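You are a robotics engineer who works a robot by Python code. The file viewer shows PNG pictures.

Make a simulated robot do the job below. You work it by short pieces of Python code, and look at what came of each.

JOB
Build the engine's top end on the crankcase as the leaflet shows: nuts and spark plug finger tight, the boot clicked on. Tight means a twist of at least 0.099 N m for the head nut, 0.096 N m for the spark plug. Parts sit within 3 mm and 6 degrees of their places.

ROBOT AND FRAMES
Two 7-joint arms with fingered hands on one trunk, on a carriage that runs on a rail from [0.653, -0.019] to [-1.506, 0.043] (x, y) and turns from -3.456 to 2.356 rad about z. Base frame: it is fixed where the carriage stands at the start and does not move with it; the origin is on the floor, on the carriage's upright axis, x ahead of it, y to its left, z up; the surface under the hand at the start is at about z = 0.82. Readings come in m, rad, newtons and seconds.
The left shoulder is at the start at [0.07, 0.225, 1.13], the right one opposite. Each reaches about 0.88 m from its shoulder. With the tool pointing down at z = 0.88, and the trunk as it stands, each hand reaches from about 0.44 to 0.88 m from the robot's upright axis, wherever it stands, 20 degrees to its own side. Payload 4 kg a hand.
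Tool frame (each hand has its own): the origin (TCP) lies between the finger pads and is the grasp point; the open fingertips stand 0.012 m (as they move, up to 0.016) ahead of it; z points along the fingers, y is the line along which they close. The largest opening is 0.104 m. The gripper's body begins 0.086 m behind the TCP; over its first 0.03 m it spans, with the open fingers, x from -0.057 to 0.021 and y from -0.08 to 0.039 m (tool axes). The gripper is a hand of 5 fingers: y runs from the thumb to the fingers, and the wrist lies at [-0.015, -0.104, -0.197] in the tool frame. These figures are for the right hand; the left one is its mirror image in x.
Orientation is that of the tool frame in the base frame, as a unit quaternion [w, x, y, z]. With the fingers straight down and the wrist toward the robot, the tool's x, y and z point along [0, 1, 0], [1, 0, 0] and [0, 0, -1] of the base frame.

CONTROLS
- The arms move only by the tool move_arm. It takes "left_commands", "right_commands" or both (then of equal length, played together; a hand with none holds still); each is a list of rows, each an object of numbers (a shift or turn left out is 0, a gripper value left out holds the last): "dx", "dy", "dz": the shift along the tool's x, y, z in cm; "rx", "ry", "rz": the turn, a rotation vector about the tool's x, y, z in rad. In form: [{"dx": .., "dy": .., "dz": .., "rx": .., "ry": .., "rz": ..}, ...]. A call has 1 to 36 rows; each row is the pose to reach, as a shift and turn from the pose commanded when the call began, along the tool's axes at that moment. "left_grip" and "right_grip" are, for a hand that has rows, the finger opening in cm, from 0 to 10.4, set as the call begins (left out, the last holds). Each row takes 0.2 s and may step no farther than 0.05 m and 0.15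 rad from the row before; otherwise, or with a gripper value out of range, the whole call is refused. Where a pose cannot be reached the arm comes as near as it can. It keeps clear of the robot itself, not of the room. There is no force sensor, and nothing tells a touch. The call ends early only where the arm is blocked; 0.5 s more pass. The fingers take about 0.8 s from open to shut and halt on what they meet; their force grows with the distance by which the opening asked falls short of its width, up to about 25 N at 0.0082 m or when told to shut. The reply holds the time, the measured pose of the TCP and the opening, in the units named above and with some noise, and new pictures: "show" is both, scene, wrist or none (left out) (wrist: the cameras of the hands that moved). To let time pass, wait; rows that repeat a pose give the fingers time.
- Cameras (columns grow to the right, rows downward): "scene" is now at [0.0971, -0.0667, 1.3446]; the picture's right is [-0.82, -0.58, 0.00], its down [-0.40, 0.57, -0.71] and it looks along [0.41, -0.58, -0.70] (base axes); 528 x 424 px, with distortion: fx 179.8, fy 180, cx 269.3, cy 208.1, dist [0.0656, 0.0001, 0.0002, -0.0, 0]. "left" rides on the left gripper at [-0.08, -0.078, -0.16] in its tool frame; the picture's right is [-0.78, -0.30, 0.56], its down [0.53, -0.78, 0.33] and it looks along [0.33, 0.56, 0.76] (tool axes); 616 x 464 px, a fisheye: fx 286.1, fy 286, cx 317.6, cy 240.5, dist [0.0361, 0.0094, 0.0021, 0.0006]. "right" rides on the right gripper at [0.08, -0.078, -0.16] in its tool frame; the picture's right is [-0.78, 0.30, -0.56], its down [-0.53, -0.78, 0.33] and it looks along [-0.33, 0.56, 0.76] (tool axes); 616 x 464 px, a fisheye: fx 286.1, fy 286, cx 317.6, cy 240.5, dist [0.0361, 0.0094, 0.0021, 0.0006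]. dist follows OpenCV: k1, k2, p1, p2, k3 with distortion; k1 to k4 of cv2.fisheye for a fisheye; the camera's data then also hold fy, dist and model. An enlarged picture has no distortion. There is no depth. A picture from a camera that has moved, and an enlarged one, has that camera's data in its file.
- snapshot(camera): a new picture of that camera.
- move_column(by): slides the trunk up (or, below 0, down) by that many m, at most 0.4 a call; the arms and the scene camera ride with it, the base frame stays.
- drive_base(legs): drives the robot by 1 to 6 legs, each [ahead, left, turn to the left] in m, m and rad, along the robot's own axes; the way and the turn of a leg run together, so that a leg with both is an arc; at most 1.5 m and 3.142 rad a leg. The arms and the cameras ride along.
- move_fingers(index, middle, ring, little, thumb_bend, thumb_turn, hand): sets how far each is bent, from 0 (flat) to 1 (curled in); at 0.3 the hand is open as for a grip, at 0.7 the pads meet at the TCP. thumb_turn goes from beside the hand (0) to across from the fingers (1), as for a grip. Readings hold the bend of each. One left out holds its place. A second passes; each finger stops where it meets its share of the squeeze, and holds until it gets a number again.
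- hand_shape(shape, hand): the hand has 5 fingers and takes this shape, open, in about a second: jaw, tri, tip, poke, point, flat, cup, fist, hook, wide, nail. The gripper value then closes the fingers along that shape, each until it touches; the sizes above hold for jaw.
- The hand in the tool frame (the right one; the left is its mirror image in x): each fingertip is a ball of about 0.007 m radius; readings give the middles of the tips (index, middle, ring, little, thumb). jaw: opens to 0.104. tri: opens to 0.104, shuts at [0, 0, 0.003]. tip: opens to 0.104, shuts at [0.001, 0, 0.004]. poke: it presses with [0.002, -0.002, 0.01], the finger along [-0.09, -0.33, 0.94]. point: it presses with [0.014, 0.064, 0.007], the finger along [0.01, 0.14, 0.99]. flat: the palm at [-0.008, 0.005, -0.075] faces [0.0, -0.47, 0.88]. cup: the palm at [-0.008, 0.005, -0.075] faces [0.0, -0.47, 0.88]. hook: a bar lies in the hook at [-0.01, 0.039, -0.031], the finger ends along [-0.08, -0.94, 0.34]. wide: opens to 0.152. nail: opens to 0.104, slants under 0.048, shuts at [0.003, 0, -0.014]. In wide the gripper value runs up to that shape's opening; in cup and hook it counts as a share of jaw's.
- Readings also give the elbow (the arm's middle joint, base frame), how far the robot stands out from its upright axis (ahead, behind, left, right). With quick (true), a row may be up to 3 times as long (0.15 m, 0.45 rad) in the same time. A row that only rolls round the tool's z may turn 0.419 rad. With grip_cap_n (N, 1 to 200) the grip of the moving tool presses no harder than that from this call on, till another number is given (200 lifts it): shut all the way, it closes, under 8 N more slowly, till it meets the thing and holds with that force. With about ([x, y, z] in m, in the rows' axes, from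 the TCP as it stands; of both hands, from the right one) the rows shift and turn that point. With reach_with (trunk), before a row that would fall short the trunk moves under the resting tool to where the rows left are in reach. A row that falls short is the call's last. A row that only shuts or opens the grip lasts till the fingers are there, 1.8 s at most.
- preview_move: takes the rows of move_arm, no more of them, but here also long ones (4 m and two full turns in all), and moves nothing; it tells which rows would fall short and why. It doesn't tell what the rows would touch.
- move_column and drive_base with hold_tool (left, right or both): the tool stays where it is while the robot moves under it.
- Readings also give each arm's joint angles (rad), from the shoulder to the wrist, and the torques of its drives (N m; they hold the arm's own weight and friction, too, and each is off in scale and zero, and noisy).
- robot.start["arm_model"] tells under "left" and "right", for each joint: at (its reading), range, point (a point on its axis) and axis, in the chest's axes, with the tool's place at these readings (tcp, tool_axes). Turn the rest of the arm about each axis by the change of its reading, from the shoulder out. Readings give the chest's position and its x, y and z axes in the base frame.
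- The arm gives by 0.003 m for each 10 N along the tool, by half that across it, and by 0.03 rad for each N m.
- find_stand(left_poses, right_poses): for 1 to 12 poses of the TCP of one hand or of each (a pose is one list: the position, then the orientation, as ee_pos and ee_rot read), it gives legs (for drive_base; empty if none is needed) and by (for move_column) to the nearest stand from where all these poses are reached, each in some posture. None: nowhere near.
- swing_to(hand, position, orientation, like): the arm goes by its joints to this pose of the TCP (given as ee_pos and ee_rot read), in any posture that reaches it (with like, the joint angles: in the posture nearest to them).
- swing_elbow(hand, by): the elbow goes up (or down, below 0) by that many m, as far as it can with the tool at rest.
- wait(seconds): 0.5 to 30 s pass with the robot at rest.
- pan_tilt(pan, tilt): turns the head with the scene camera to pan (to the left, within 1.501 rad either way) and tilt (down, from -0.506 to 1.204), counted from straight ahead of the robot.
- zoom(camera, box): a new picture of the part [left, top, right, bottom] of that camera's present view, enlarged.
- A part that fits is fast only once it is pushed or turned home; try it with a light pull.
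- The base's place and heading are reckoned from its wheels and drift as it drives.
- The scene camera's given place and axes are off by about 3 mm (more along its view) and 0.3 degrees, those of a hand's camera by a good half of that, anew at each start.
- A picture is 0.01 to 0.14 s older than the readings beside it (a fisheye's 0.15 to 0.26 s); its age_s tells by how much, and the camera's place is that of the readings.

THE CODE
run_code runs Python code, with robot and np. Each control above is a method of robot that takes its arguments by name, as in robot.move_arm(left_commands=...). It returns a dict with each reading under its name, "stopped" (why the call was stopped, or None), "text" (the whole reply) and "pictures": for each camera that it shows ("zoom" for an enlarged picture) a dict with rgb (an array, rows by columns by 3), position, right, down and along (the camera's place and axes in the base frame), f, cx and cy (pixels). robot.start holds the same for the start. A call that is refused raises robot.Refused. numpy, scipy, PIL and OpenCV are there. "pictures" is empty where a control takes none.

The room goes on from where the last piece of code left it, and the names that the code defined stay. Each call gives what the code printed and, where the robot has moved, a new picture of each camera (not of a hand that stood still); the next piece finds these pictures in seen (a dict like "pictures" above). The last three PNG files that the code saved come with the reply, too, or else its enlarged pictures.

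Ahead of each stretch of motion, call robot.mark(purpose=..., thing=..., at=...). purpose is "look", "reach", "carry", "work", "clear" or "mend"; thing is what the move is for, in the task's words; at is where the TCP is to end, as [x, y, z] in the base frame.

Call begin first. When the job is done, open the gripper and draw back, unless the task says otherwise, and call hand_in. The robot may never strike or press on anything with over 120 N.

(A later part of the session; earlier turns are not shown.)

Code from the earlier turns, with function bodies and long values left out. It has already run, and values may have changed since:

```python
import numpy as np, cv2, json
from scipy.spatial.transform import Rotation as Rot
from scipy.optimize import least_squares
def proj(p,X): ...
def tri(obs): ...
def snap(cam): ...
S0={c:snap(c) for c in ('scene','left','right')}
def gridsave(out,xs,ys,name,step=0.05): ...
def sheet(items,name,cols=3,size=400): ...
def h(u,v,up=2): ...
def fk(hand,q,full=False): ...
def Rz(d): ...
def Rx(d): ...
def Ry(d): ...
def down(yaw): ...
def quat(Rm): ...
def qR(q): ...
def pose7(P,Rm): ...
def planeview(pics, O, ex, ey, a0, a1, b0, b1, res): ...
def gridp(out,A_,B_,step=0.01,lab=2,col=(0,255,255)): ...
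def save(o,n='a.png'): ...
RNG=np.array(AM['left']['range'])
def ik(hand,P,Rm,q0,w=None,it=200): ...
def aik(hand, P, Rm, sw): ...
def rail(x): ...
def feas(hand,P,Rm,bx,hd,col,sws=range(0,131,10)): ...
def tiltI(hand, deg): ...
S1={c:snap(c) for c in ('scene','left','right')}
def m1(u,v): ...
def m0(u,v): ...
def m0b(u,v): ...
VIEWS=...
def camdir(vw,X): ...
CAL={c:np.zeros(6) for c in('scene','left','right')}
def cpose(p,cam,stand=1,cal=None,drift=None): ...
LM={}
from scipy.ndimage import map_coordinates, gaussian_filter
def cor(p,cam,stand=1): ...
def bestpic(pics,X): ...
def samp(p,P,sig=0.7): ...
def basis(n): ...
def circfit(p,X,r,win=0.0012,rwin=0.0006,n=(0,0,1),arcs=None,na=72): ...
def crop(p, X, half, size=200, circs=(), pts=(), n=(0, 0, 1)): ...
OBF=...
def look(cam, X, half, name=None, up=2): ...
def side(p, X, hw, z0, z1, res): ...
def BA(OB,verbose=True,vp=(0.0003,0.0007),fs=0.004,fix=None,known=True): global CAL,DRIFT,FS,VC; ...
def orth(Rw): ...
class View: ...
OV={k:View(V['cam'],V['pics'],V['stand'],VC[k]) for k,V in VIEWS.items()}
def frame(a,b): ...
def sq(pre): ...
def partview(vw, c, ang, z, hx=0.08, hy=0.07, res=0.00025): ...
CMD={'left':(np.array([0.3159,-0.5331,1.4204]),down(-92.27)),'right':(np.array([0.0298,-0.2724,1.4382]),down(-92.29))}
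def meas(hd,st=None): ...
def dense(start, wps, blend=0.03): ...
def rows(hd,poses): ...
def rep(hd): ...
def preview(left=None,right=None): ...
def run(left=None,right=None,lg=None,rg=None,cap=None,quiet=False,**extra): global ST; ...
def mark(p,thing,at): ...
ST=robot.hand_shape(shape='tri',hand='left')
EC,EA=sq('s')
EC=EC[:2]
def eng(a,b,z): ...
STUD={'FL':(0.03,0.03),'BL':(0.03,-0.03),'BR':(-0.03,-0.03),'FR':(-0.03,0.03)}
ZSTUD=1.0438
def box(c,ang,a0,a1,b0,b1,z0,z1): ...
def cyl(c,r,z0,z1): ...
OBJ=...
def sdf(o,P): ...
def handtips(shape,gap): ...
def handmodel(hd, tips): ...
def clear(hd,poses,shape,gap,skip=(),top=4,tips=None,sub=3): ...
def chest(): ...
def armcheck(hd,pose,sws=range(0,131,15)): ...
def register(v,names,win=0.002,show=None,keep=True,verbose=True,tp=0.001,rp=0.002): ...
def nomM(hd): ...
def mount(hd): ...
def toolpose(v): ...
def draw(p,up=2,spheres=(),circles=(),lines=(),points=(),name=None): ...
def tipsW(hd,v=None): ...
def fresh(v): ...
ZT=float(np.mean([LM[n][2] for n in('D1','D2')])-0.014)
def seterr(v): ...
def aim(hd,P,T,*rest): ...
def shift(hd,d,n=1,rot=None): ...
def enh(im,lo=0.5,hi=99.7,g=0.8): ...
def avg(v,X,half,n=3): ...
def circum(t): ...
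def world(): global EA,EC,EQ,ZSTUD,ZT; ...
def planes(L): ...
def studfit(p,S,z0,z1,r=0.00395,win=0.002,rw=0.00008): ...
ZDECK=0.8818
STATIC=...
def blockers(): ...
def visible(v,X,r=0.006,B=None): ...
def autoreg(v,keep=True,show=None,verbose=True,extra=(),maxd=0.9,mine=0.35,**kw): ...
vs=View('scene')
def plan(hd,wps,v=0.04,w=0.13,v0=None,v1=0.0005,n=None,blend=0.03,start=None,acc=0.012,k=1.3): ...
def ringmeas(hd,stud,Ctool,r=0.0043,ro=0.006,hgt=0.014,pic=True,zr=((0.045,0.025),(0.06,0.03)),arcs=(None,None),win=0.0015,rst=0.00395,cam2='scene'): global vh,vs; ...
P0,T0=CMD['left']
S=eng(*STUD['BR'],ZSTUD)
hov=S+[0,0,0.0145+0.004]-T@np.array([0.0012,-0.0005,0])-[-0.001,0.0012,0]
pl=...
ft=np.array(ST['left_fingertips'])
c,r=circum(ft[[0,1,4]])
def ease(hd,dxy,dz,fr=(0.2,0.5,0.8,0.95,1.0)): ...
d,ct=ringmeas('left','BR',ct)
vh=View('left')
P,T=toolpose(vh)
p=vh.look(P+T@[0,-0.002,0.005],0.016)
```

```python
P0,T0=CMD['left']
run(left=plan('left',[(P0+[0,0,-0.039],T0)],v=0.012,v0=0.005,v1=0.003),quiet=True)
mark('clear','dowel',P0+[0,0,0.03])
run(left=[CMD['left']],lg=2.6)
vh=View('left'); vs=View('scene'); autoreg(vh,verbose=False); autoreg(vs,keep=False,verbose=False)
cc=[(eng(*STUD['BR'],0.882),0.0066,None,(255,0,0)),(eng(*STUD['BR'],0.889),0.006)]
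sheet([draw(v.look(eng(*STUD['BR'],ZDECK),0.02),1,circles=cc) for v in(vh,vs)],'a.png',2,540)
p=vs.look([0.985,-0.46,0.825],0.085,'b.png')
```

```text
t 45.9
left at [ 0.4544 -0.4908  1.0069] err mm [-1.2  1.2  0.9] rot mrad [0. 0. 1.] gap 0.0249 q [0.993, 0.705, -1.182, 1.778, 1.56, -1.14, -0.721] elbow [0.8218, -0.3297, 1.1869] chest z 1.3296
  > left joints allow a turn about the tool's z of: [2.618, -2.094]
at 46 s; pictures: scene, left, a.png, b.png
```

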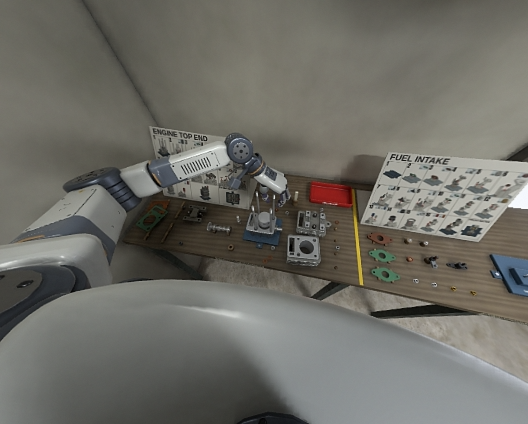

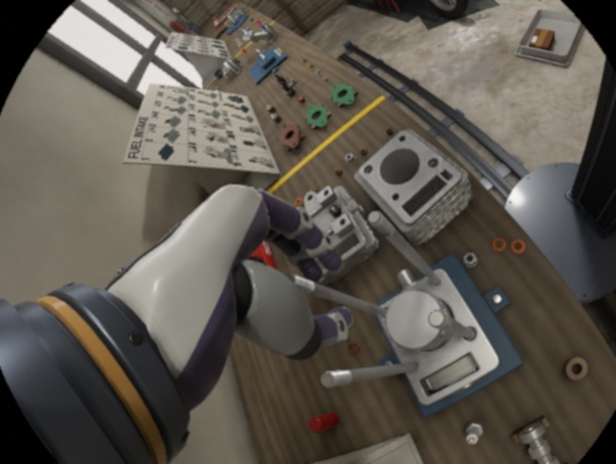

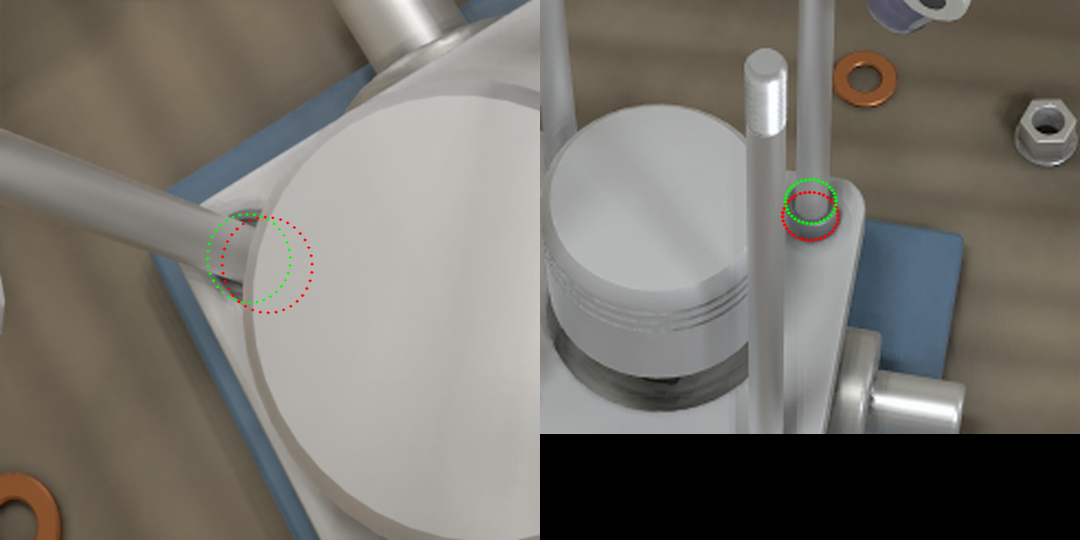

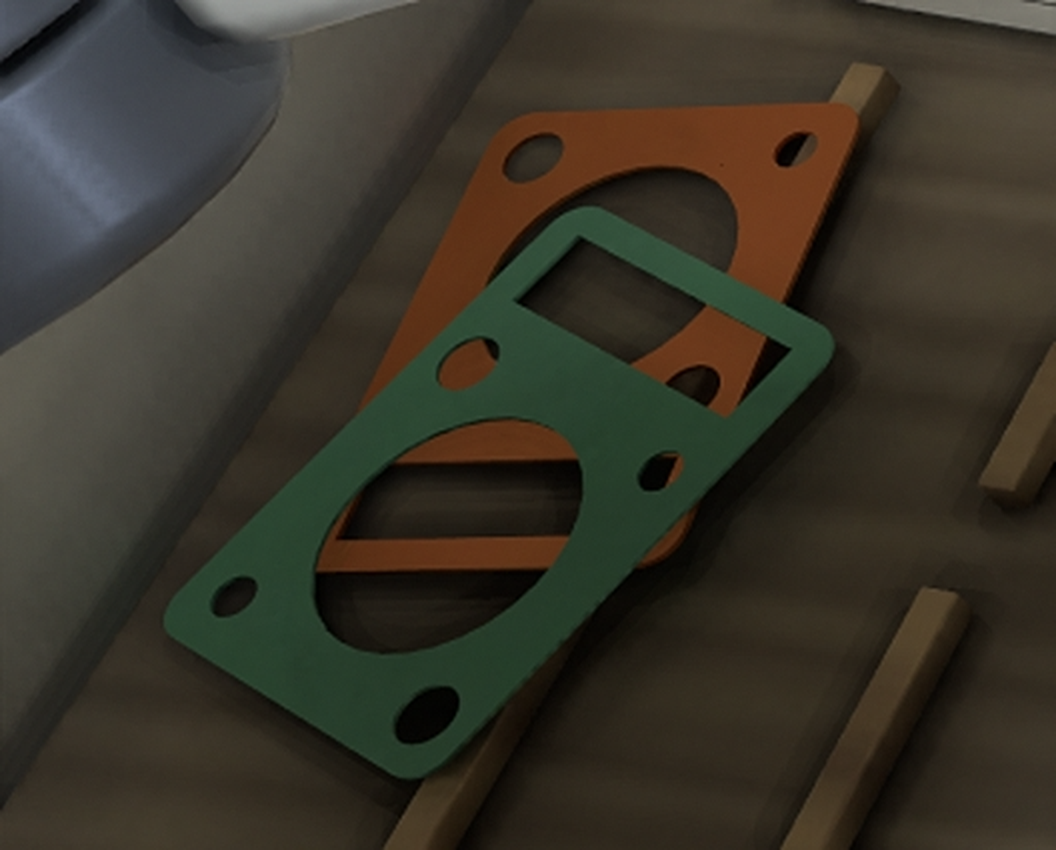

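```python
e=BA(OBF,vp=(0.001,0.001),fs=1e-6,verbose=False); world(); print(EC,EA,ZSTUD,ZT,CAL)
for k in('s0','s1','l0','l1','r0','r1'): OV[k]=View(VIEWS[k]['cam'],VIEWS[k]['pics'],VIEWS[k]['stand'],VC[k])
vs=View('scene'); autoreg(vs,keep=False,verbose=False)
HOLES=[((0.03,0.03),0.0068),((0.03,-0.03),0.0048),((-0.03,-0.03),0.0068),((-0.03,0.03),0.0048)]
def rigid(A,B):
    A=np.array(A,float); B=np.array(B,float); ca,cb=A.mean(0),B.mean(0); Rm=Rot.align_vectors(B-cb,A-ca)[0].as_matrix(); return cb-Rm@ca,Rm
GP,GR=rigid([[.03,.03,0],[.03,-.03,0],[-.03,-.03,0],[-.03,.03,0]],[LM[n] for n in('gC','gD','gA','gB')]); print(GP,GR)
def gview(pics,P,Rm,res=0.0002):
    o,A_,B_=planeview(pics,P,-Rm[:,0],Rm[:,1],-0.085,0.06,-0.06,0.06,res); return gridp(enh(o,g=0.7),A_,B_,0.01,2)
pg=vs.look([0.985,-0.46,0.825],0.085)
sheet([gview([pg],GP,GR),gview(OV['l1'].pics(),GP,GR),gview(OV['l0'].pics(),GP,GR),gview(OV['r0'].pics(),GP,GR)],'a.png',2,725)
for nm,Pp,yw in(('pick',[1.0,-0.405,0.815],-110),('pick',[0.98,-0.47,0.815],70),('place',eng(-0.034,0,1.05),-1.4),('place',eng(0.035,0,1.05),-1.4),('place',eng(0.035,0,1.05),178.6),('place',eng(-0.035,0,1.05),178.6)):
    print(nm,yw,armcheck('left',(np.array(Pp),down(yw)),range(0,166,15)),clear('left',[(np.array(Pp),down(yw))],'nail',0.03,skip=('table',),top=3))
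```

```text
[ 0.4855 -0.4633] -1.4035514065796812 1.0435829393346114 0.8181816004773484 {'scene': array([-0.0005,  0.0017, -0.0033,  0.0046, -0.0032,  0.0063]), 'left': array([-0.0022,  0.0019,  0.0005, -0.0004, -0.0035,  0.0023]), 'right': array([-0.0005,  0.0022, -0.0004,  0.0008, -0.0001, -0.0063])}
[ 0.9918 -0.4322  0.8264] [[-0.3417  0.9321  0.1203]
 [-0.9388 -0.3444  0.0016]
 [ 0.0429 -0.1124  0.9927]]
pick -110 [(0, 0.51), (15, 0.61), (30, 0.72), (45, 0.86), (60, 0.91), (75, 0.84), (90, 0.8), (105, 0.81), (120, 0.96), (135, 1.1), (150, 0.34), (165, -0.21)] [(-25.8, 'wall', 'wrist'), (14.9, 'bat3', 'f0'), (85.9, 'bat1', 'f0')]
pick 70 [(0, 0.27), (15, 0.25), (30, 0.24), (45, 0.25), (60, 0.28), (75, 0.32), (90, 0.38), (105, 0.45), (120, 0.5), (135, 0.45), (150, 0.15), (165, -0.13)] [(1.9, 'bat3', 'thumb'), (12.1, 'wall', 'camera'), (60.9, 'bat1', 'f3')]
place -1.4 [(0, -0.48), (15, -0.62), (30, -0.68), (45, -0.62), (60, -0.48), (75, -0.3), (90, -0.1), (105, 0.11), (120, 0.31), (135, 0.29), (150, 0.12), (165, -0.03)] [(24.2, 'studFR', 'f0'), (24.8, 'studBR', 'f0'), (38.1, 'studBL', 'f0')]
place -1.4 [(0, -0.44), (15, -0.6), (30, -0.67), (45, -0.63), (60, -0.49), (75, -0.3), (90, -0.1), (105, 0.12), (120, 0.34), (135, 0.22), (150, 0.05), (165, -0.11)] [(22.1, 'studFL', 'thumb'), (24.5, 'studBL', 'thumb'), (41.3, 'studFR', 'thumb')]
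place 178.6 [(0, -0.2), (15, -0.02), (30, 0.19), (45, 0.4), (60, 0.55), (75, 0.55), (90, 0.55), (105, 0.55), (120, 0.19), (135, 0.07), (150, -0.12), (165, -0.33)] [(21.2, 'studFL', 'f0'), (25.4, 'studBL', 'f0'), (38.4, 'studFR', 'f0')]
place 178.6 [(0, -0.11), (15, 0.06), (30, 0.26), (45, 0.47), (60, 0.56), (75, 0.56), (90, 0.56), (105, 0.56), (120, 0.29), (135, 0.04), (150, -0.16), (165, -0.33)] [(22.8, 'studFR', 'thumb'), (25.2, 'studBR', 'thumb'), (39.8, 'studFL', 'thumb')]
at 46 s; pictures: a.png
```

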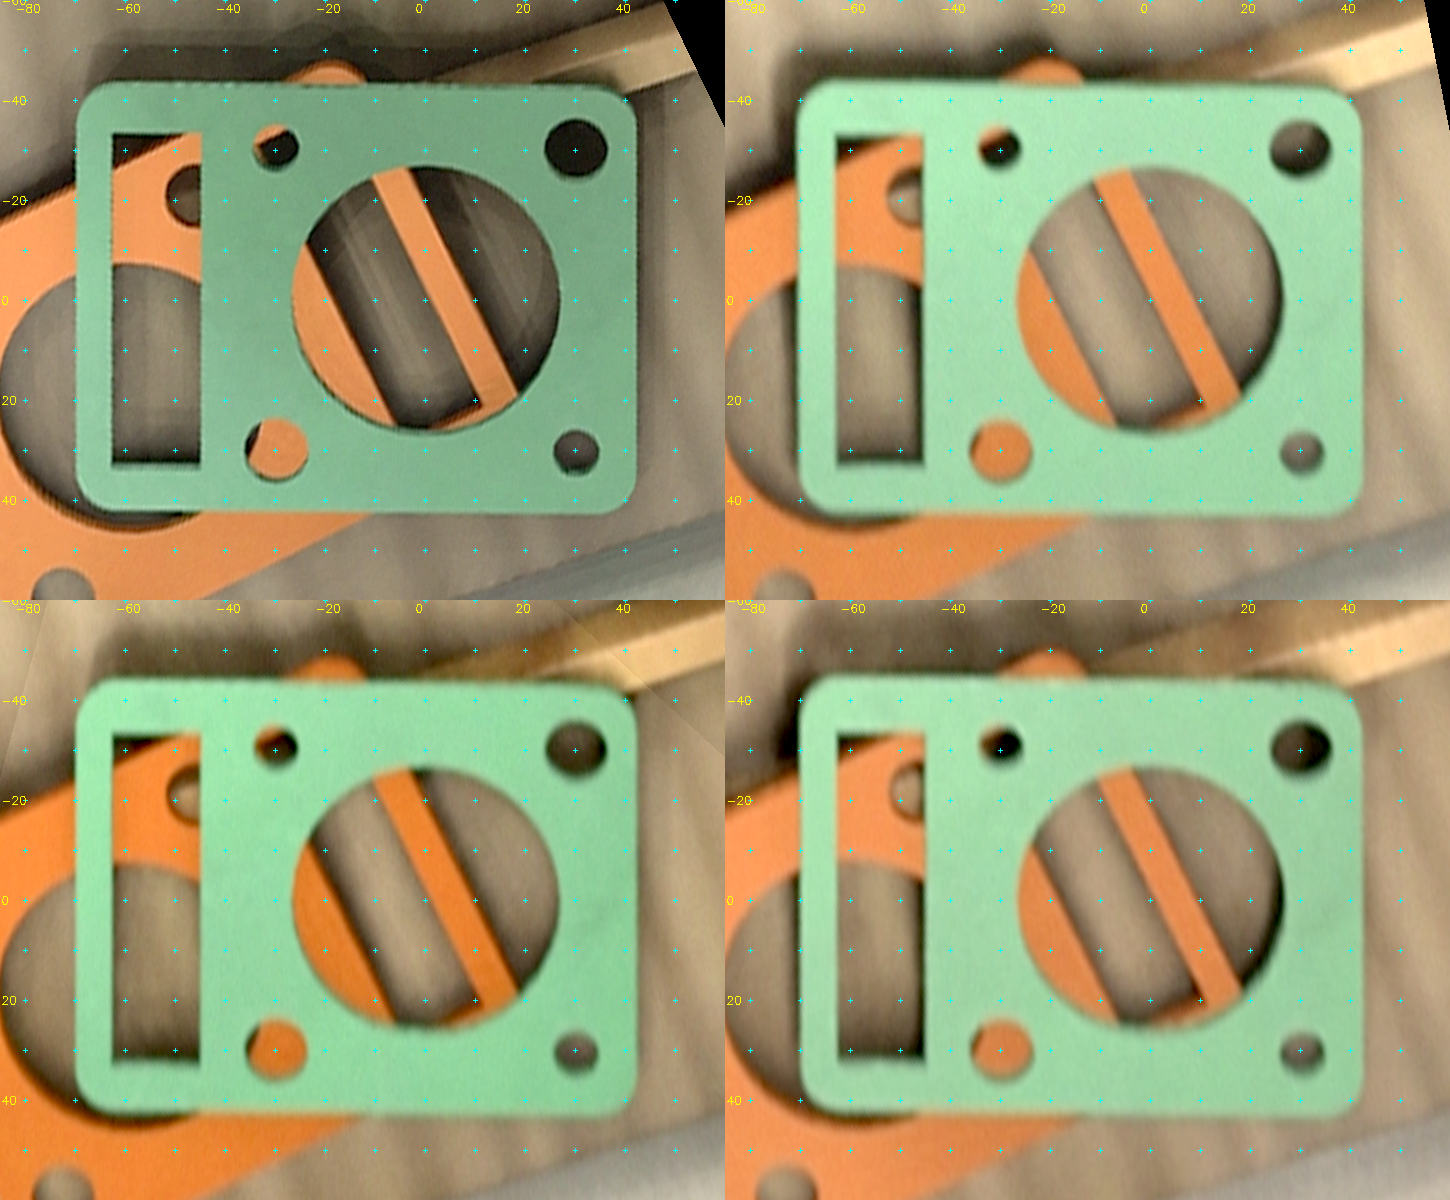

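```python
def wallview(p,x,res=0.002):
    Q=Rz(-1.64); o,A_,B_=planeview([p],[x,-0.45,0],-Q[:,1],[0,0,-1],-1.2,0.5,-1.5,0.0,res); return gridp(enh(o,2,98),A_,B_,0.1,2)
vv={k:View(VIEWS[k]['cam'],[S],VIEWS[k]['stand'],VC[k]) for k,S in(('s0',S0['scene']),('l0',S0['left']),('r0',S0['right']),('s1',S1['scene']))}
sheet([wallview(v.pics()[0],1.09) for v in vv.values()],'a.png',2,850)
p=vs.look([1.06,-0.84,1.2],0.2,'b.png')
```

```text
at 46 s; pictures: a.png, b.png
```

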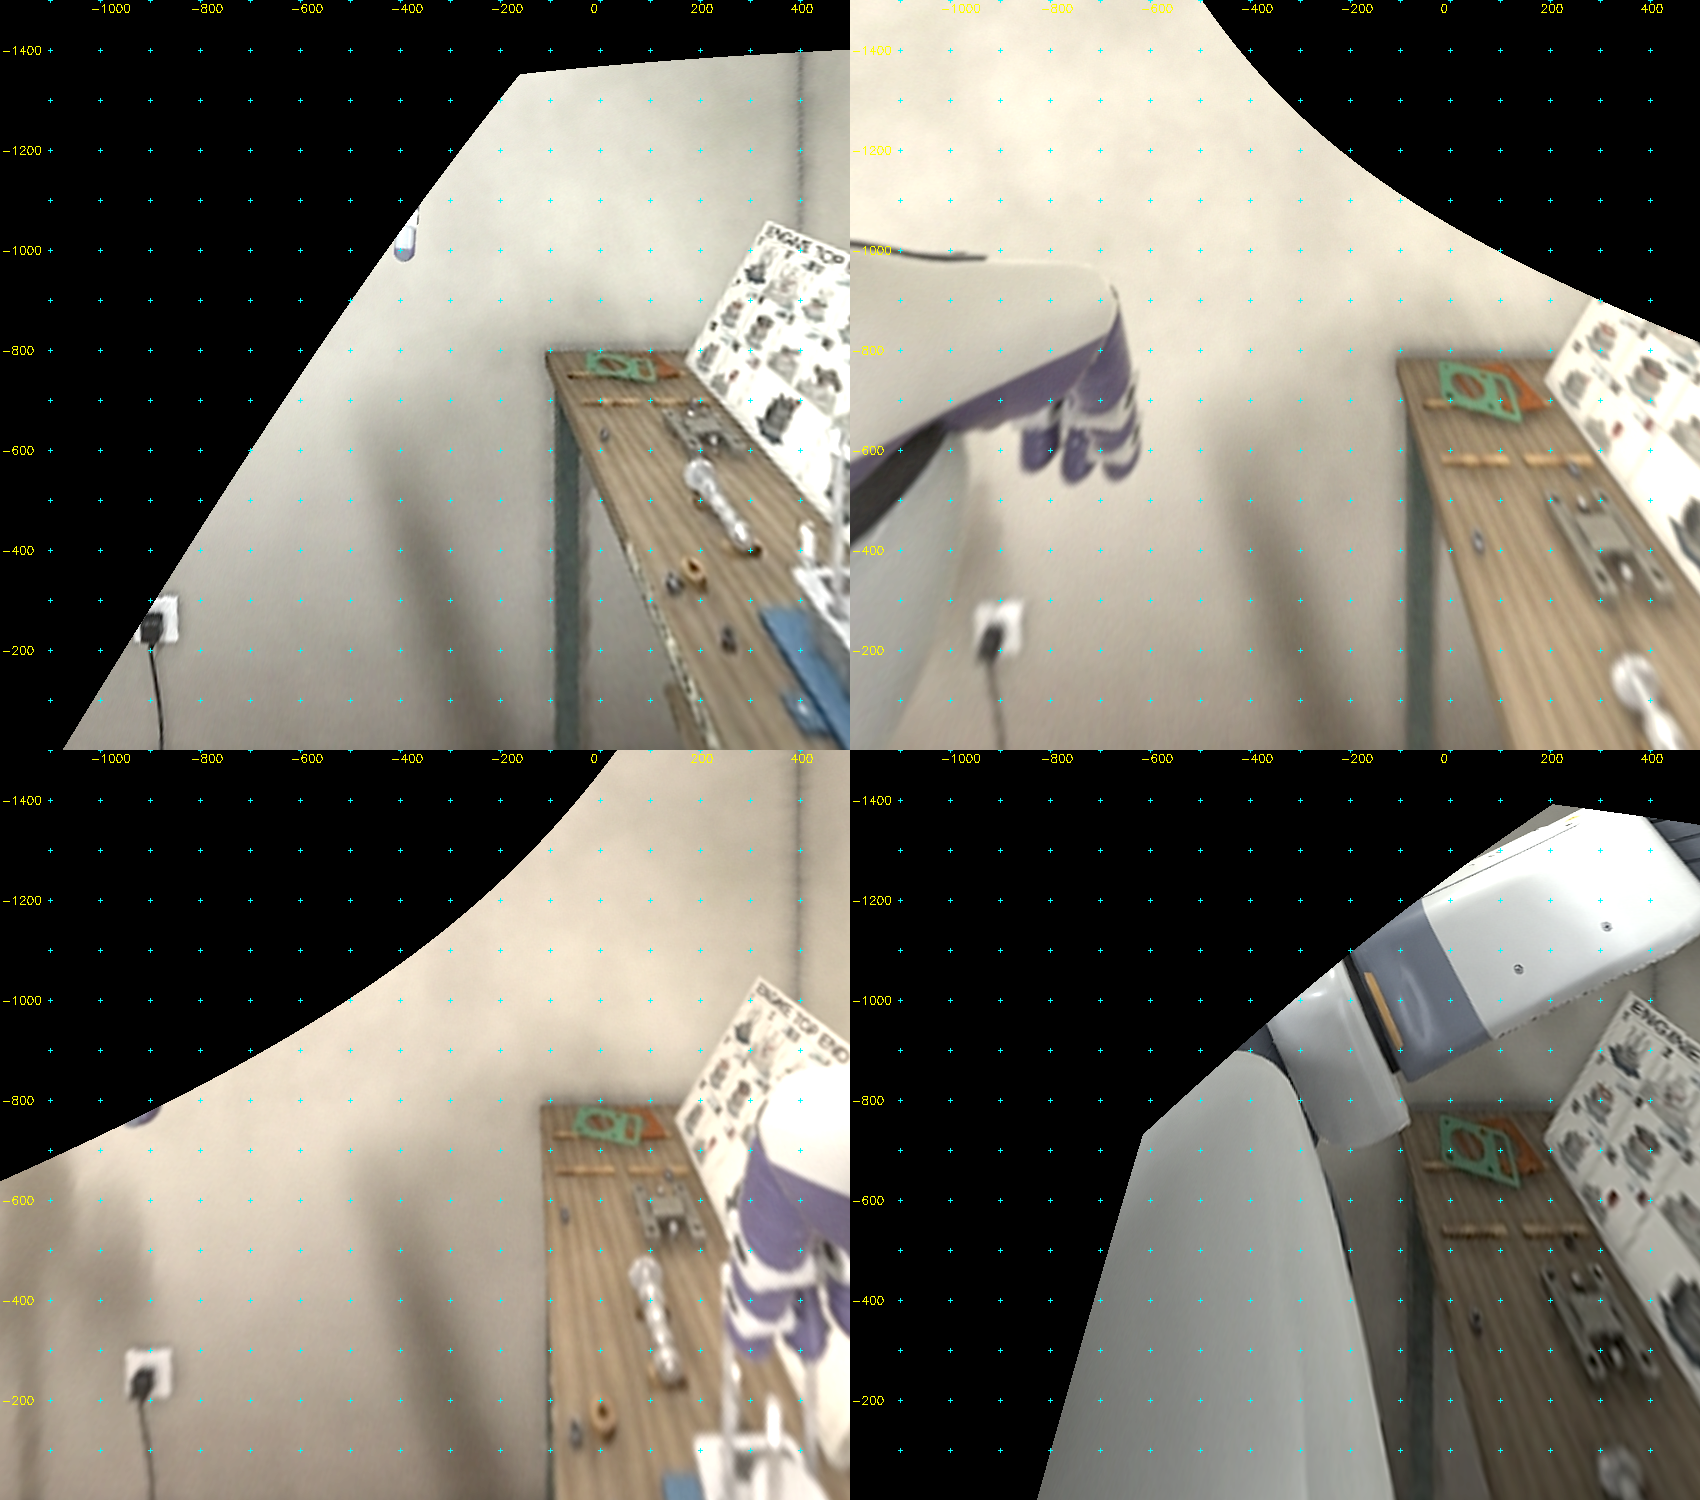

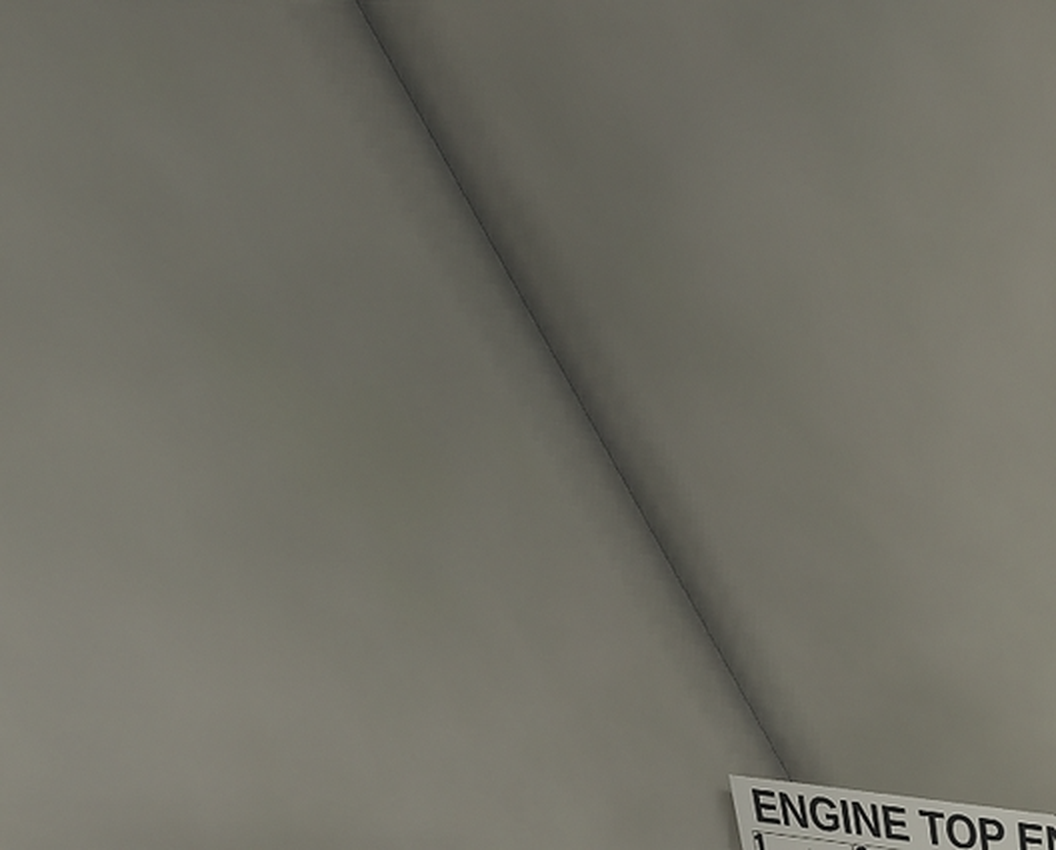

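```python
def corner(p,z0,z1):
    S=np.array([1.065,-0.84,1.2]); d=S-p['position']; d[2]=0; d/=np.linalg.norm(d); ex=np.array([d[1],-d[0],0])
    xs=np.arange(-0.05,0.05,0.0005); zs=np.linspace(z0,z1,200)
    I=samp(p,np.r_[S[:2],0]+xs[None,:,None]*ex+zs[:,None,None]*np.array([0,0,1.]),0.5).mean((0,2)); I=I-gaussian_filter(I,14)
    return xs[I.argmin()],ex
Lc=[corner(vv['s0'].pics()[0],1.1,1.38),corner(vv['r0'].pics()[0],1.1,1.45),corner(p,1.1,1.35)]; print(Lc)
d=planes(Lc); print(np.array([1.065,-0.84])+d,[o-e[:2]@d for o,e in Lc])
ts=[]
for k in('s0','l0','r0'):
    Q=Rz(-1.64); o,A_,B_=planeview(vv[k].pics(),[1.075,-0.45,0],-Q[:,1],[0,0,-1],-1.0,-0.75,-0.4,-0.15,0.0005); ts.append(gridp(o,A_,B_,0.01,5))
sheet(ts,'a.png',3,500)
```

```text
[(np.float64(-0.0004999999999999588), array([-0.6249, -0.7807,  0.    ])), (np.float64(-0.0024999999999999606), array([-0.5429, -0.8398,  0.    ])), (np.float64(0.0030000000000000443), array([-0.7359, -0.6771,  0.    ]))]
[ 1.0481 -0.826 ] [np.float64(-0.00012915077885015974), np.float64(7.809734255758306e-05), np.float64(5.205217136840072e-05)]
at 46 s; pictures: a.png
```

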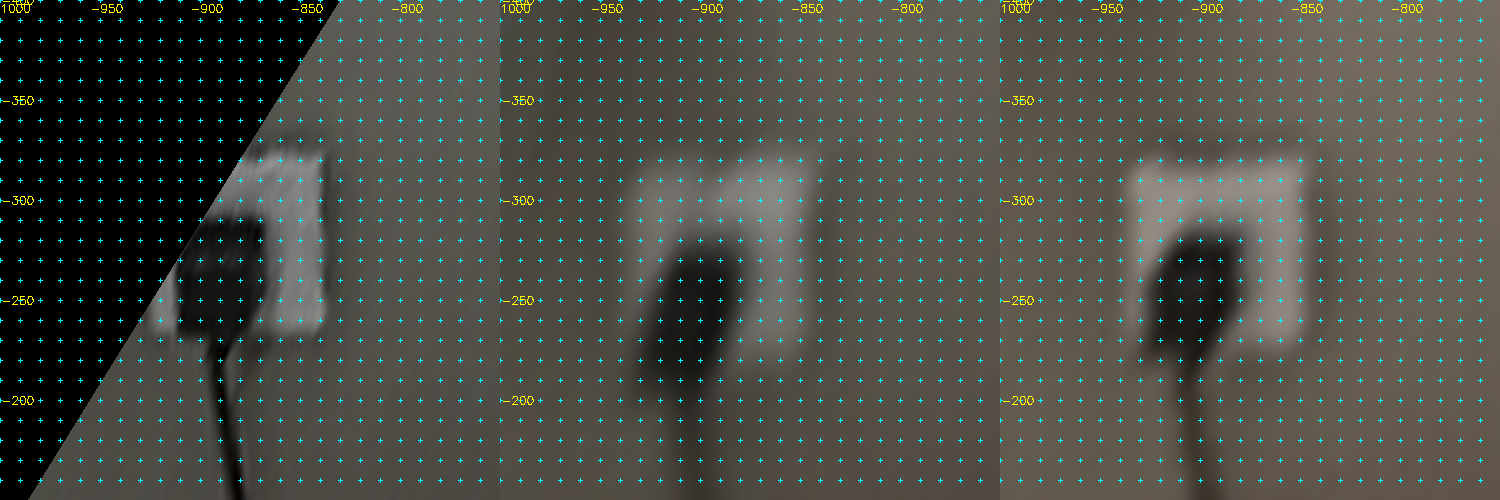

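```python
OBJ['wall']=box([1.057,-0.45],-1.6,0,1,-2,2,0,3); OBJ['backwall']=box([0.5,-0.81],-1.6,-2,2,-1,0,0,3)
P0,T0=CMD['left']; GB=GP+GR@np.array([0.0358,-0.004,0]); print(GB)
T=Ry(-2)@down(-294)
pl=plan('left',[(np.r_[P0[:2],1.095],T0,0.025),([0.62,-0.47,1.09],down(-215),0.08),([0.93,-0.465,0.99],down(-290),0.08),(GB+[-0.005,0,0.075],T)],v=0.045)
print(len(pl),clear('left',pl,'tri',0.026,top=6)); print(clear('left',[(GB+[0,0,0.005],T)],'nail',0.03),armcheck('left',(GB+[0,0,0.005],T)))
print(preview(left=pl))
C,Rc=chest()
for p in pl[::3]:
    print(p[0],[np.round(Rc@aik('left',Rc.T@(p[0]-C),Rc.T@p[1],sw)[0][2]+C,3) for sw in(60,90,110)])
```

```text
[ 0.9759 -0.4644  0.8283]
22 [(8.8, 'studBR', 'f1'), (21.2, 'wall', 'camera'), (21.4, 'studBL', 'thumb'), (41.9, 'studFR', 'f0'), (47.1, 'studFL', 'f0'), (65.7, 'bat3', 'f1')]
[(-2.0, 'bat3', 'thumb'), (4.0, 'table', 'thumb'), (16.2, 'wall', 'camera'), (69.1, 'bat1', 'f3')] [(0, 0.19), (15, 0.15), (30, 0.13), (45, 0.14), (60, 0.18), (75, 0.24), (90, 0.32), (105, 0.42), (120, 0.52)]
left hand would fall short: row 16, 17, 18, 19, 20, 21, 22 (row 16: joint 7 at its end (1 is at the shoulder); short by 0.01 m and 0.035 rad; another posture of the arm reaches the last pose; with reach_with the robot looks for a place from which the rows are in reach)
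left fingertips at the last pose, as now bent (base frame): [[0.987, -0.449, 0.9], [0.971, -0.442, 0.9], [0.942, -0.461, 0.959], [0.931, -0.456, 0.965], [0.962, -0.483, 0.9]]
[ 0.4556 -0.492   1.0197] [array([ 0.802, -0.318,  1.151]), array([ 0.829, -0.354,  1.269]), array([ 0.812, -0.373,  1.35 ])]
[ 0.4947 -0.4868  1.0938] [array([ 0.822, -0.325,  1.185]), array([ 0.855, -0.338,  1.309]), array([ 0.839, -0.345,  1.394])]
[ 0.6109 -0.473   1.0858] [array([ 0.858, -0.29 ,  1.187]), array([ 0.892, -0.297,  1.305]), array([ 0.879, -0.307,  1.385])]
[ 0.7082 -0.4686  1.0615] [array([ 0.869, -0.274,  1.184]), array([ 0.901, -0.281,  1.292]), array([ 0.892, -0.295,  1.366])]
[ 0.7996 -0.4671  1.0321] [array([ 0.874, -0.263,  1.178]), array([ 0.906, -0.271,  1.277]), array([ 0.899, -0.288,  1.344])]
[ 0.8925 -0.4656  0.9974] [array([ 0.879, -0.246,  1.169]), array([ 0.911, -0.256,  1.259]), array([ 0.908, -0.275,  1.32 ])]
[ 0.9633 -0.4645  0.9193] [array([ 0.868, -0.237,  1.146]), array([ 0.901, -0.251,  1.218]), array([ 0.903, -0.272,  1.267])]
[ 0.9709 -0.4644  0.9033] [array([ 0.864, -0.239,  1.141]), array([ 0.896, -0.253,  1.21 ]), array([ 0.899, -0.274,  1.256])]
at 46 s; pictures: scene
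```

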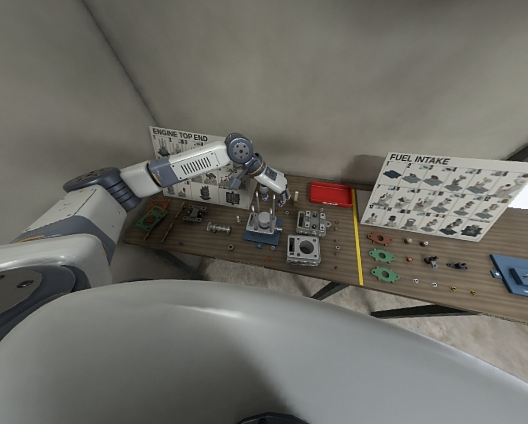

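```python
def branch(hd,pose,sw,ref=None,base=None):
    C,Rc=base or chest(); sol=aik(hd,Rc.T@(pose[0]-C),Rc.T@pose[1],sw)
    if not sol: return None
    ref=np.array(ST[hd+'_joint angles']) if ref is None else ref; wr=lambda x:(x+np.pi)%(2*np.pi)-np.pi
    qs=[ref+wr(s[0]-ref) for s in sol]; i=int(np.argmin([np.abs(q-ref).sum() for q in qs])); q=qs[i]
    return q,np.minimum(q-RNG[:,0],RNG[:,1]-q).min(),Rc@sol[i][2]+C
def track(hd,poses,sw,base=None,ref=None):
    q=ref; ms=[]
    for p in poses:
        b=branch(hd,p,sw,q,base)
        if b is None: return None,-9,None
        q=b[0]; ms.append(b[1])
    return q,round(float(min(ms)),2),b[2]
def swivel(hd):
    P,T=meas(hd); q0=np.array(ST[hd+'_joint angles']); return min(range(-60,181),key=lambda sw:np.abs(branch(hd,(P,T),sw)[0]-q0).sum())
print('swivel now',swivel('left'))
for sw in(0,20,40,60,80,100,120): print(sw,track('left',pl,sw))
for yw in(-20,-65,-110):
    pl2=plan('left',[(np.r_[P0[:2],1.095],T0,0.025),([0.62,-0.47,1.09],down(-170),0.08),([0.95,-0.44,0.84],down(yw))],v=0.045)
    for sw in(40,70,100): print(yw,sw,track('left',pl2,sw))
for yw in(-271,-300):
    pl2=plan('left',[(np.r_[P0[:2],1.095],T0,0.025),(eng(0,-0.034,1.05),down(yw))],v=0.045)
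    for sw in(40,70,100): print(yw,sw,track('left',pl2,sw))
for yw in(-1.4,):
    pl2=plan('left',[(np.r_[P0[:2],1.095],T0,0.025),(eng(0.035,0,1.09),down(-90)),(eng(0.035,0,1.05),down(yw))],v=0.045)
    for sw in(100,115,130): print(yw,sw,track('left',pl2,sw))
```

```text
swivel now 71
0 (array([ 0.5716,  0.3509,  0.4908,  1.0507, -0.6158, -2.016 , -4.29  ]), -1.31, array([ 0.7396, -0.2817,  1.0733]))
20 (array([ 0.5076,  0.5099,  0.2119,  1.0507, -0.2301, -2.09  , -4.1052]), -1.1, array([ 0.7844, -0.258 ,  1.0816]))
40 (array([ 0.4948,  0.6788, -0.0865,  1.0507,  0.1731, -2.0951, -3.8982]), -0.9, array([ 0.8276, -0.243 ,  1.1052]))
60 (array([ 0.5548,  0.8424, -0.4337,  1.0507,  0.5629, -2.0303, -3.7082]), -0.71, array([ 0.8638, -0.2387,  1.1415]))
80 (array([ 0.7223,  0.9773, -0.872 ,  1.0507,  0.9187, -1.9089, -3.5645]), -0.56, array([ 0.8887, -0.2455,  1.1859]))
100 (array([ 1.0144,  1.0472, -1.426 ,  1.0507,  1.241 , -1.7505, -3.4771]), -0.48, array([ 0.8993, -0.2626,  1.2332]))
120 (array([ 1.343 ,  1.0217, -2.0148,  1.0507,  1.5437, -1.5739, -3.4451]), -0.44, array([ 0.8943, -0.288 ,  1.2777]))
-20 40 (array([-0.141 ,  0.5179,  0.2736,  1.6363, -0.0366, -1.3159,  1.1179]), 0.28, array([ 0.7951, -0.0758,  1.0371]))
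-20 70 (array([-0.1904,  0.885 , -0.0676,  1.6363,  0.2041, -1.2827,  1.5224]), 0.39, array([ 0.8843, -0.0801,  1.1134]))
-20 100 (array([ 0.0856,  1.2312, -0.6858,  1.6363,  0.4176, -1.1614,  1.9185]), 0.39, array([ 0.9364, -0.1297,  1.2062]))
-65 40 (array([-0.2367,  0.4893,  0.5031,  1.6117,  0.4982, -0.9763,  0.0694]), 0.28, array([ 0.7916, -0.0455,  1.0382]))
-65 70 (array([-0.4008,  0.8308,  0.2275,  1.6117,  0.5724, -0.7755,  0.5026]), 0.48, array([ 0.878 , -0.0309,  1.114 ]))
-65 100 (array([-0.4383,  1.1949, -0.118 ,  1.6117,  0.5038, -0.5711,  1.0377]), 0.48, array([ 0.9379, -0.0677,  1.2062]))
-110 40 (array([-0.1278,  0.5994,  0.5622,  1.3381,  1.1066, -1.1853, -1.0094]), 0.27, array([ 0.8225, -0.0808,  1.055 ]))
-110 70 (array([-0.2964,  0.8874,  0.2562,  1.3381,  1.4555, -0.867 , -0.899 ]), 0.52, array([ 0.8897, -0.0586,  1.1224]))
-110 100 (array([-0.335 ,  1.1998, -0.1316,  1.3381,  1.9059, -0.5371, -0.9551]), 0.52, array([ 0.9379, -0.081 ,  1.2043]))
-271 40 (array([ 0.9335,  0.2028, -0.7493,  1.3573,  1.3663, -2.3604, -2.0499]), -0.35, array([ 0.6653, -0.3715,  1.1416]))
-271 70 (array([ 1.2111,  0.3755, -1.2479,  1.3573,  1.7705, -2.0246, -2.0489]), -0.02, array([ 0.7162, -0.3998,  1.2217]))
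-271 100 (array([ 1.5525,  0.3912, -1.7954,  1.3573,  2.1354, -1.7126, -2.1794]), 0.29, array([ 0.7201, -0.4168,  1.3193]))
-300 40 (array([ 0.9357,  0.1299, -0.8081,  1.3767,  1.1192, -2.545 , -2.5626]), -0.54, array([ 0.6398, -0.3731,  1.1396]))
-300 70 (array([ 1.2192,  0.2917, -1.2837,  1.3767,  1.5955, -2.2125, -2.4589]), -0.21, array([ 0.6882, -0.4068,  1.2209]))
-300 100 (array([ 1.5544,  0.3013, -1.7983,  1.3767,  1.9595, -1.8796, -2.537 ]), 0.13, array([ 0.6904, -0.4244,  1.3197]))
-1.4 100 (array([ 1.5846,  0.4067, -1.8397,  1.8933,  1.458 , -1.9616,  3.0775]), -0.08, array([ 0.7253, -0.4153,  1.3287]))
-1.4 115 (array([ 1.7892,  0.3287, -2.0752,  1.8933,  1.6056, -1.7437,  3.0863]), -0.08, array([ 0.7016, -0.4162,  1.3911]))
-1.4 130 (array([ 1.9646,  0.2105, -2.2838,  1.8933,  1.7494, -1.5269,  3.0631]), -0.06, array([ 0.665 , -0.408 ,  1.4463]))
at 46 s; pictures: none, as the robot has not moved
```

```python
GA=GP+GR@np.array([-0.002,-0.0345,0]); print(GA)
T=down(-20)
pl=plan('left',[(np.r_[P0[:2],1.095],T0,0.025),([0.60,-0.48,1.10],down(-160),0.08),([0.90,-0.44,1.0],down(-50),0.08),(GA+[0,0,0.055],T)],v=0.048,w=0.145)
print(len(pl),clear('left',pl,'tri',0.026,top=6)); print([track('left',pl,sw)[1] for sw in(50,70,90,110)]); t=preview(left=pl); print(t)
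if t.startswith('every'):
    mark('reach','base gasket',GA)
    run(left=pl)
    ST=robot.hand_shape(shape='nail',hand='left'); print(ST['left_fingertips'],ST['left_bend'],ST['left_finger_gap'])
```

```text
[ 0.9604 -0.4184  0.8302]
27 [(8.8, 'studBR', 'f1'), (21.4, 'studBL', 'thumb'), (41.9, 'studFR', 'f0'), (46.2, 'wall', 'palm'), (49.5, 'bat3', 'f0'), (52.7, 'studFL', 'thumb')]
[0.3, 0.3, 0.29, -4.41]
every row is in reach
left fingertips at the last pose, as now bent (base frame): [[0.975, -0.433, 0.882], [0.981, -0.417, 0.882], [0.961, -0.391, 0.942], [0.965, -0.38, 0.949], [0.94, -0.41, 0.883]]
t 51.5
left at [ 0.9593 -0.4178  0.8857] err mm [-1.1  0.6  0.5] rot mrad [-2.3  3.3 -1.9] gap 0.0248 q [0.588, 1.473, -1.318, 1.791, 0.539, -1.094, 2.089] elbow [0.9549, -0.1347, 1.2866] chest z 1.3295
  > left joints allow a turn about the tool's z of: [1.047, -1.745]
[[-0.0008, 0.0583, 0.0018], [0.0088, -0.0027, -0.0433], [0.0252, -0.0066, -0.0543], [0.036, -0.0078, -0.0613], [0.0004, -0.059, 0.0018]] [0.3, 0.91, 0.95, 0.96, 0.3, 0.98] 0.0984
at 52 s; pictures: scene, left
```

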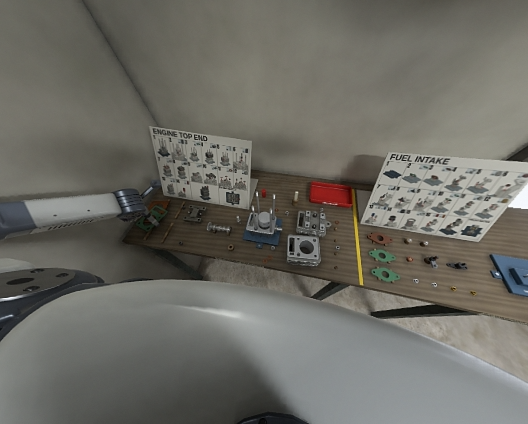

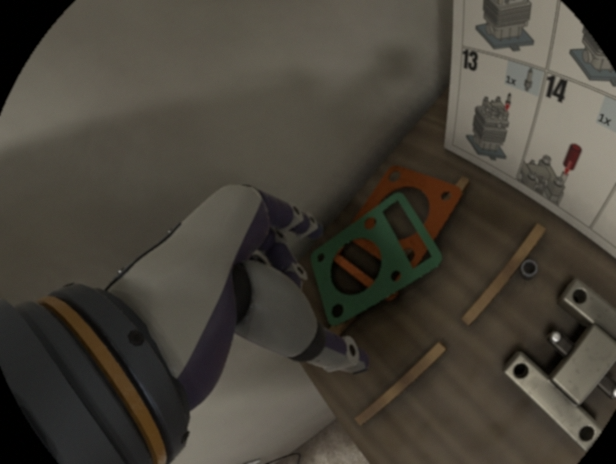

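```python
vh=View('left'); autoreg(vh,show='c.png',win=0.003); seterr(vh); vs=View('scene'); autoreg(vs,keep=False,verbose=False)
def fitplate(views,P,Rm,feats,win=0.0015,prior=(0.004,0.06),verbose=True,rounds=2,show=None):
    # feats: list of (local xyz, r); views: list of (View, indices). returns refined pose
    P0_,R0_=P.copy(),Rm.copy(); cache={}
    for it in range(rounds):
        obs=[]; tiles=[]
        for vi,(v,idx) in enumerate(views):
            for i in idx:
                loc,r=feats[i][:2]; X=P+Rm@np.array(loc)
                if (vi,i) not in cache: cache[(vi,i)]=v.look(X,max(r*1.4,0.012)+win)
                p=cache[(vi,i)]
                if p is None: continue
                c,rr,q=circfit(p,X,r,win=win if it==0 else 0.0006,rwin=0.00025,n=Rm[:,2]); d=c-p['position']; D=np.linalg.norm(d)
                obs.append((p['position'],d/D,np.array(loc),max(0.00008,0.0004*D),v.cam[0],i,rr))
                if show: tiles.append(draw(p,1,circles=[(c,rr,Rm[:,2])]))
        def res(x,raw=False):
            Pn=P0_+x[:3]; Rn=Rot.from_rotvec(x[3:]).as_matrix()@R0_; e=[]
            for o,d,loc,s,*_ in obs:
                w=Pn+Rn@loc-o; w=w-d*(w@d); e.append(round(float(np.linalg.norm(w))*1000,2) if raw else w/s)
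            return e if raw else np.r_[np.concatenate(e),x[:3]/prior[0],x[3:]/prior[1]]
        s=least_squares(res,np.zeros(6),loss='soft_l1',f_scale=1.5,x_scale=[1e-3]*3+[1e-2]*3); P=P0_+s.x[:3]; Rm=Rot.from_rotvec(s.x[3:]).as_matrix()@R0_
    if verbose: print('fit',[(o[4],o[5],round(o[6]*1e3,2),e) for o,e in zip(obs,res(s.x,True))])
    if show: sheet(tiles,show,min(6,len(tiles)),260)
    return P,Rm
GF=[((0.03,0.03,0),0.0063),((0.03,-0.03,0),0.0045),((-0.03,-0.03,0),0.0063),((-0.03,0.03,0),0.0045),((0,0,0),0.0267)]
GP,GR=fitplate([(vh,[0,1,2,3,4]),(OV['s1'],[0,1,2,3]),(OV['l1'],[0,1,2,3]),(OV['r0'],[0,1,2,3])],GP,GR,GF); print(GP,GR)
p=vh.look(GP+GR@[0,-0.02,0],0.05); save(cv2.resize(enh(p['rgb'],g=0.7),None,fx=2,fy=2,interpolation=cv2.INTER_CUBIC),'a.png')
save(gview([vh.look(GP,0.085)],GP,GR,0.00014),'b.png')
```

```text
left reg [ 0.61 -0.35 -1.19 -0.14 -0.19 -0.18] {'rkFR': 0.11, 'rkFL': 0.19, 'rkBL': 0.06, 'D4': 0.08}
left true [ 0.9612 -0.4152  0.8841] err mm [ 0.81  3.27 -1.07] rot [ 0.1  1.4 -2.3]
fit [('l', 0, np.float64(6.41), 0.07), ('l', 1, np.float64(4.39), 0.08), ('l', 2, np.float64(6.16), 0.1), ('l', 3, np.float64(4.29), 0.07), ('l', 4, np.float64(26.57), 0.14), ('s', 0, np.float64(6.36), 0.27), ('s', 1, np.float64(4.44), 0.11), ('s', 2, np.float64(6.05), 0.11), ('s', 3, np.float64(4.54), 0.24), ('l', 0, np.float64(6.31), 0.14), ('l', 1, np.float64(3.84), 0.24), ('l', 2, np.float64(5.82), 0.12), ('l', 3, np.float64(4.27), 0.24), ('r', 0, np.float64(6.3), 0.28), ('r', 1, np.float64(3.76), 0.37), ('r', 2, np.float64(5.72), 0.27), ('r', 3, np.float64(4.26), 0.35)]
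[ 0.992  -0.4322  0.826 ] [[-0.3427  0.933   0.1097]
 [-0.9386 -0.3451  0.0032]
 [ 0.0409 -0.1019  0.994 ]]
at 52 s; pictures: c.png, a.png, b.png
```

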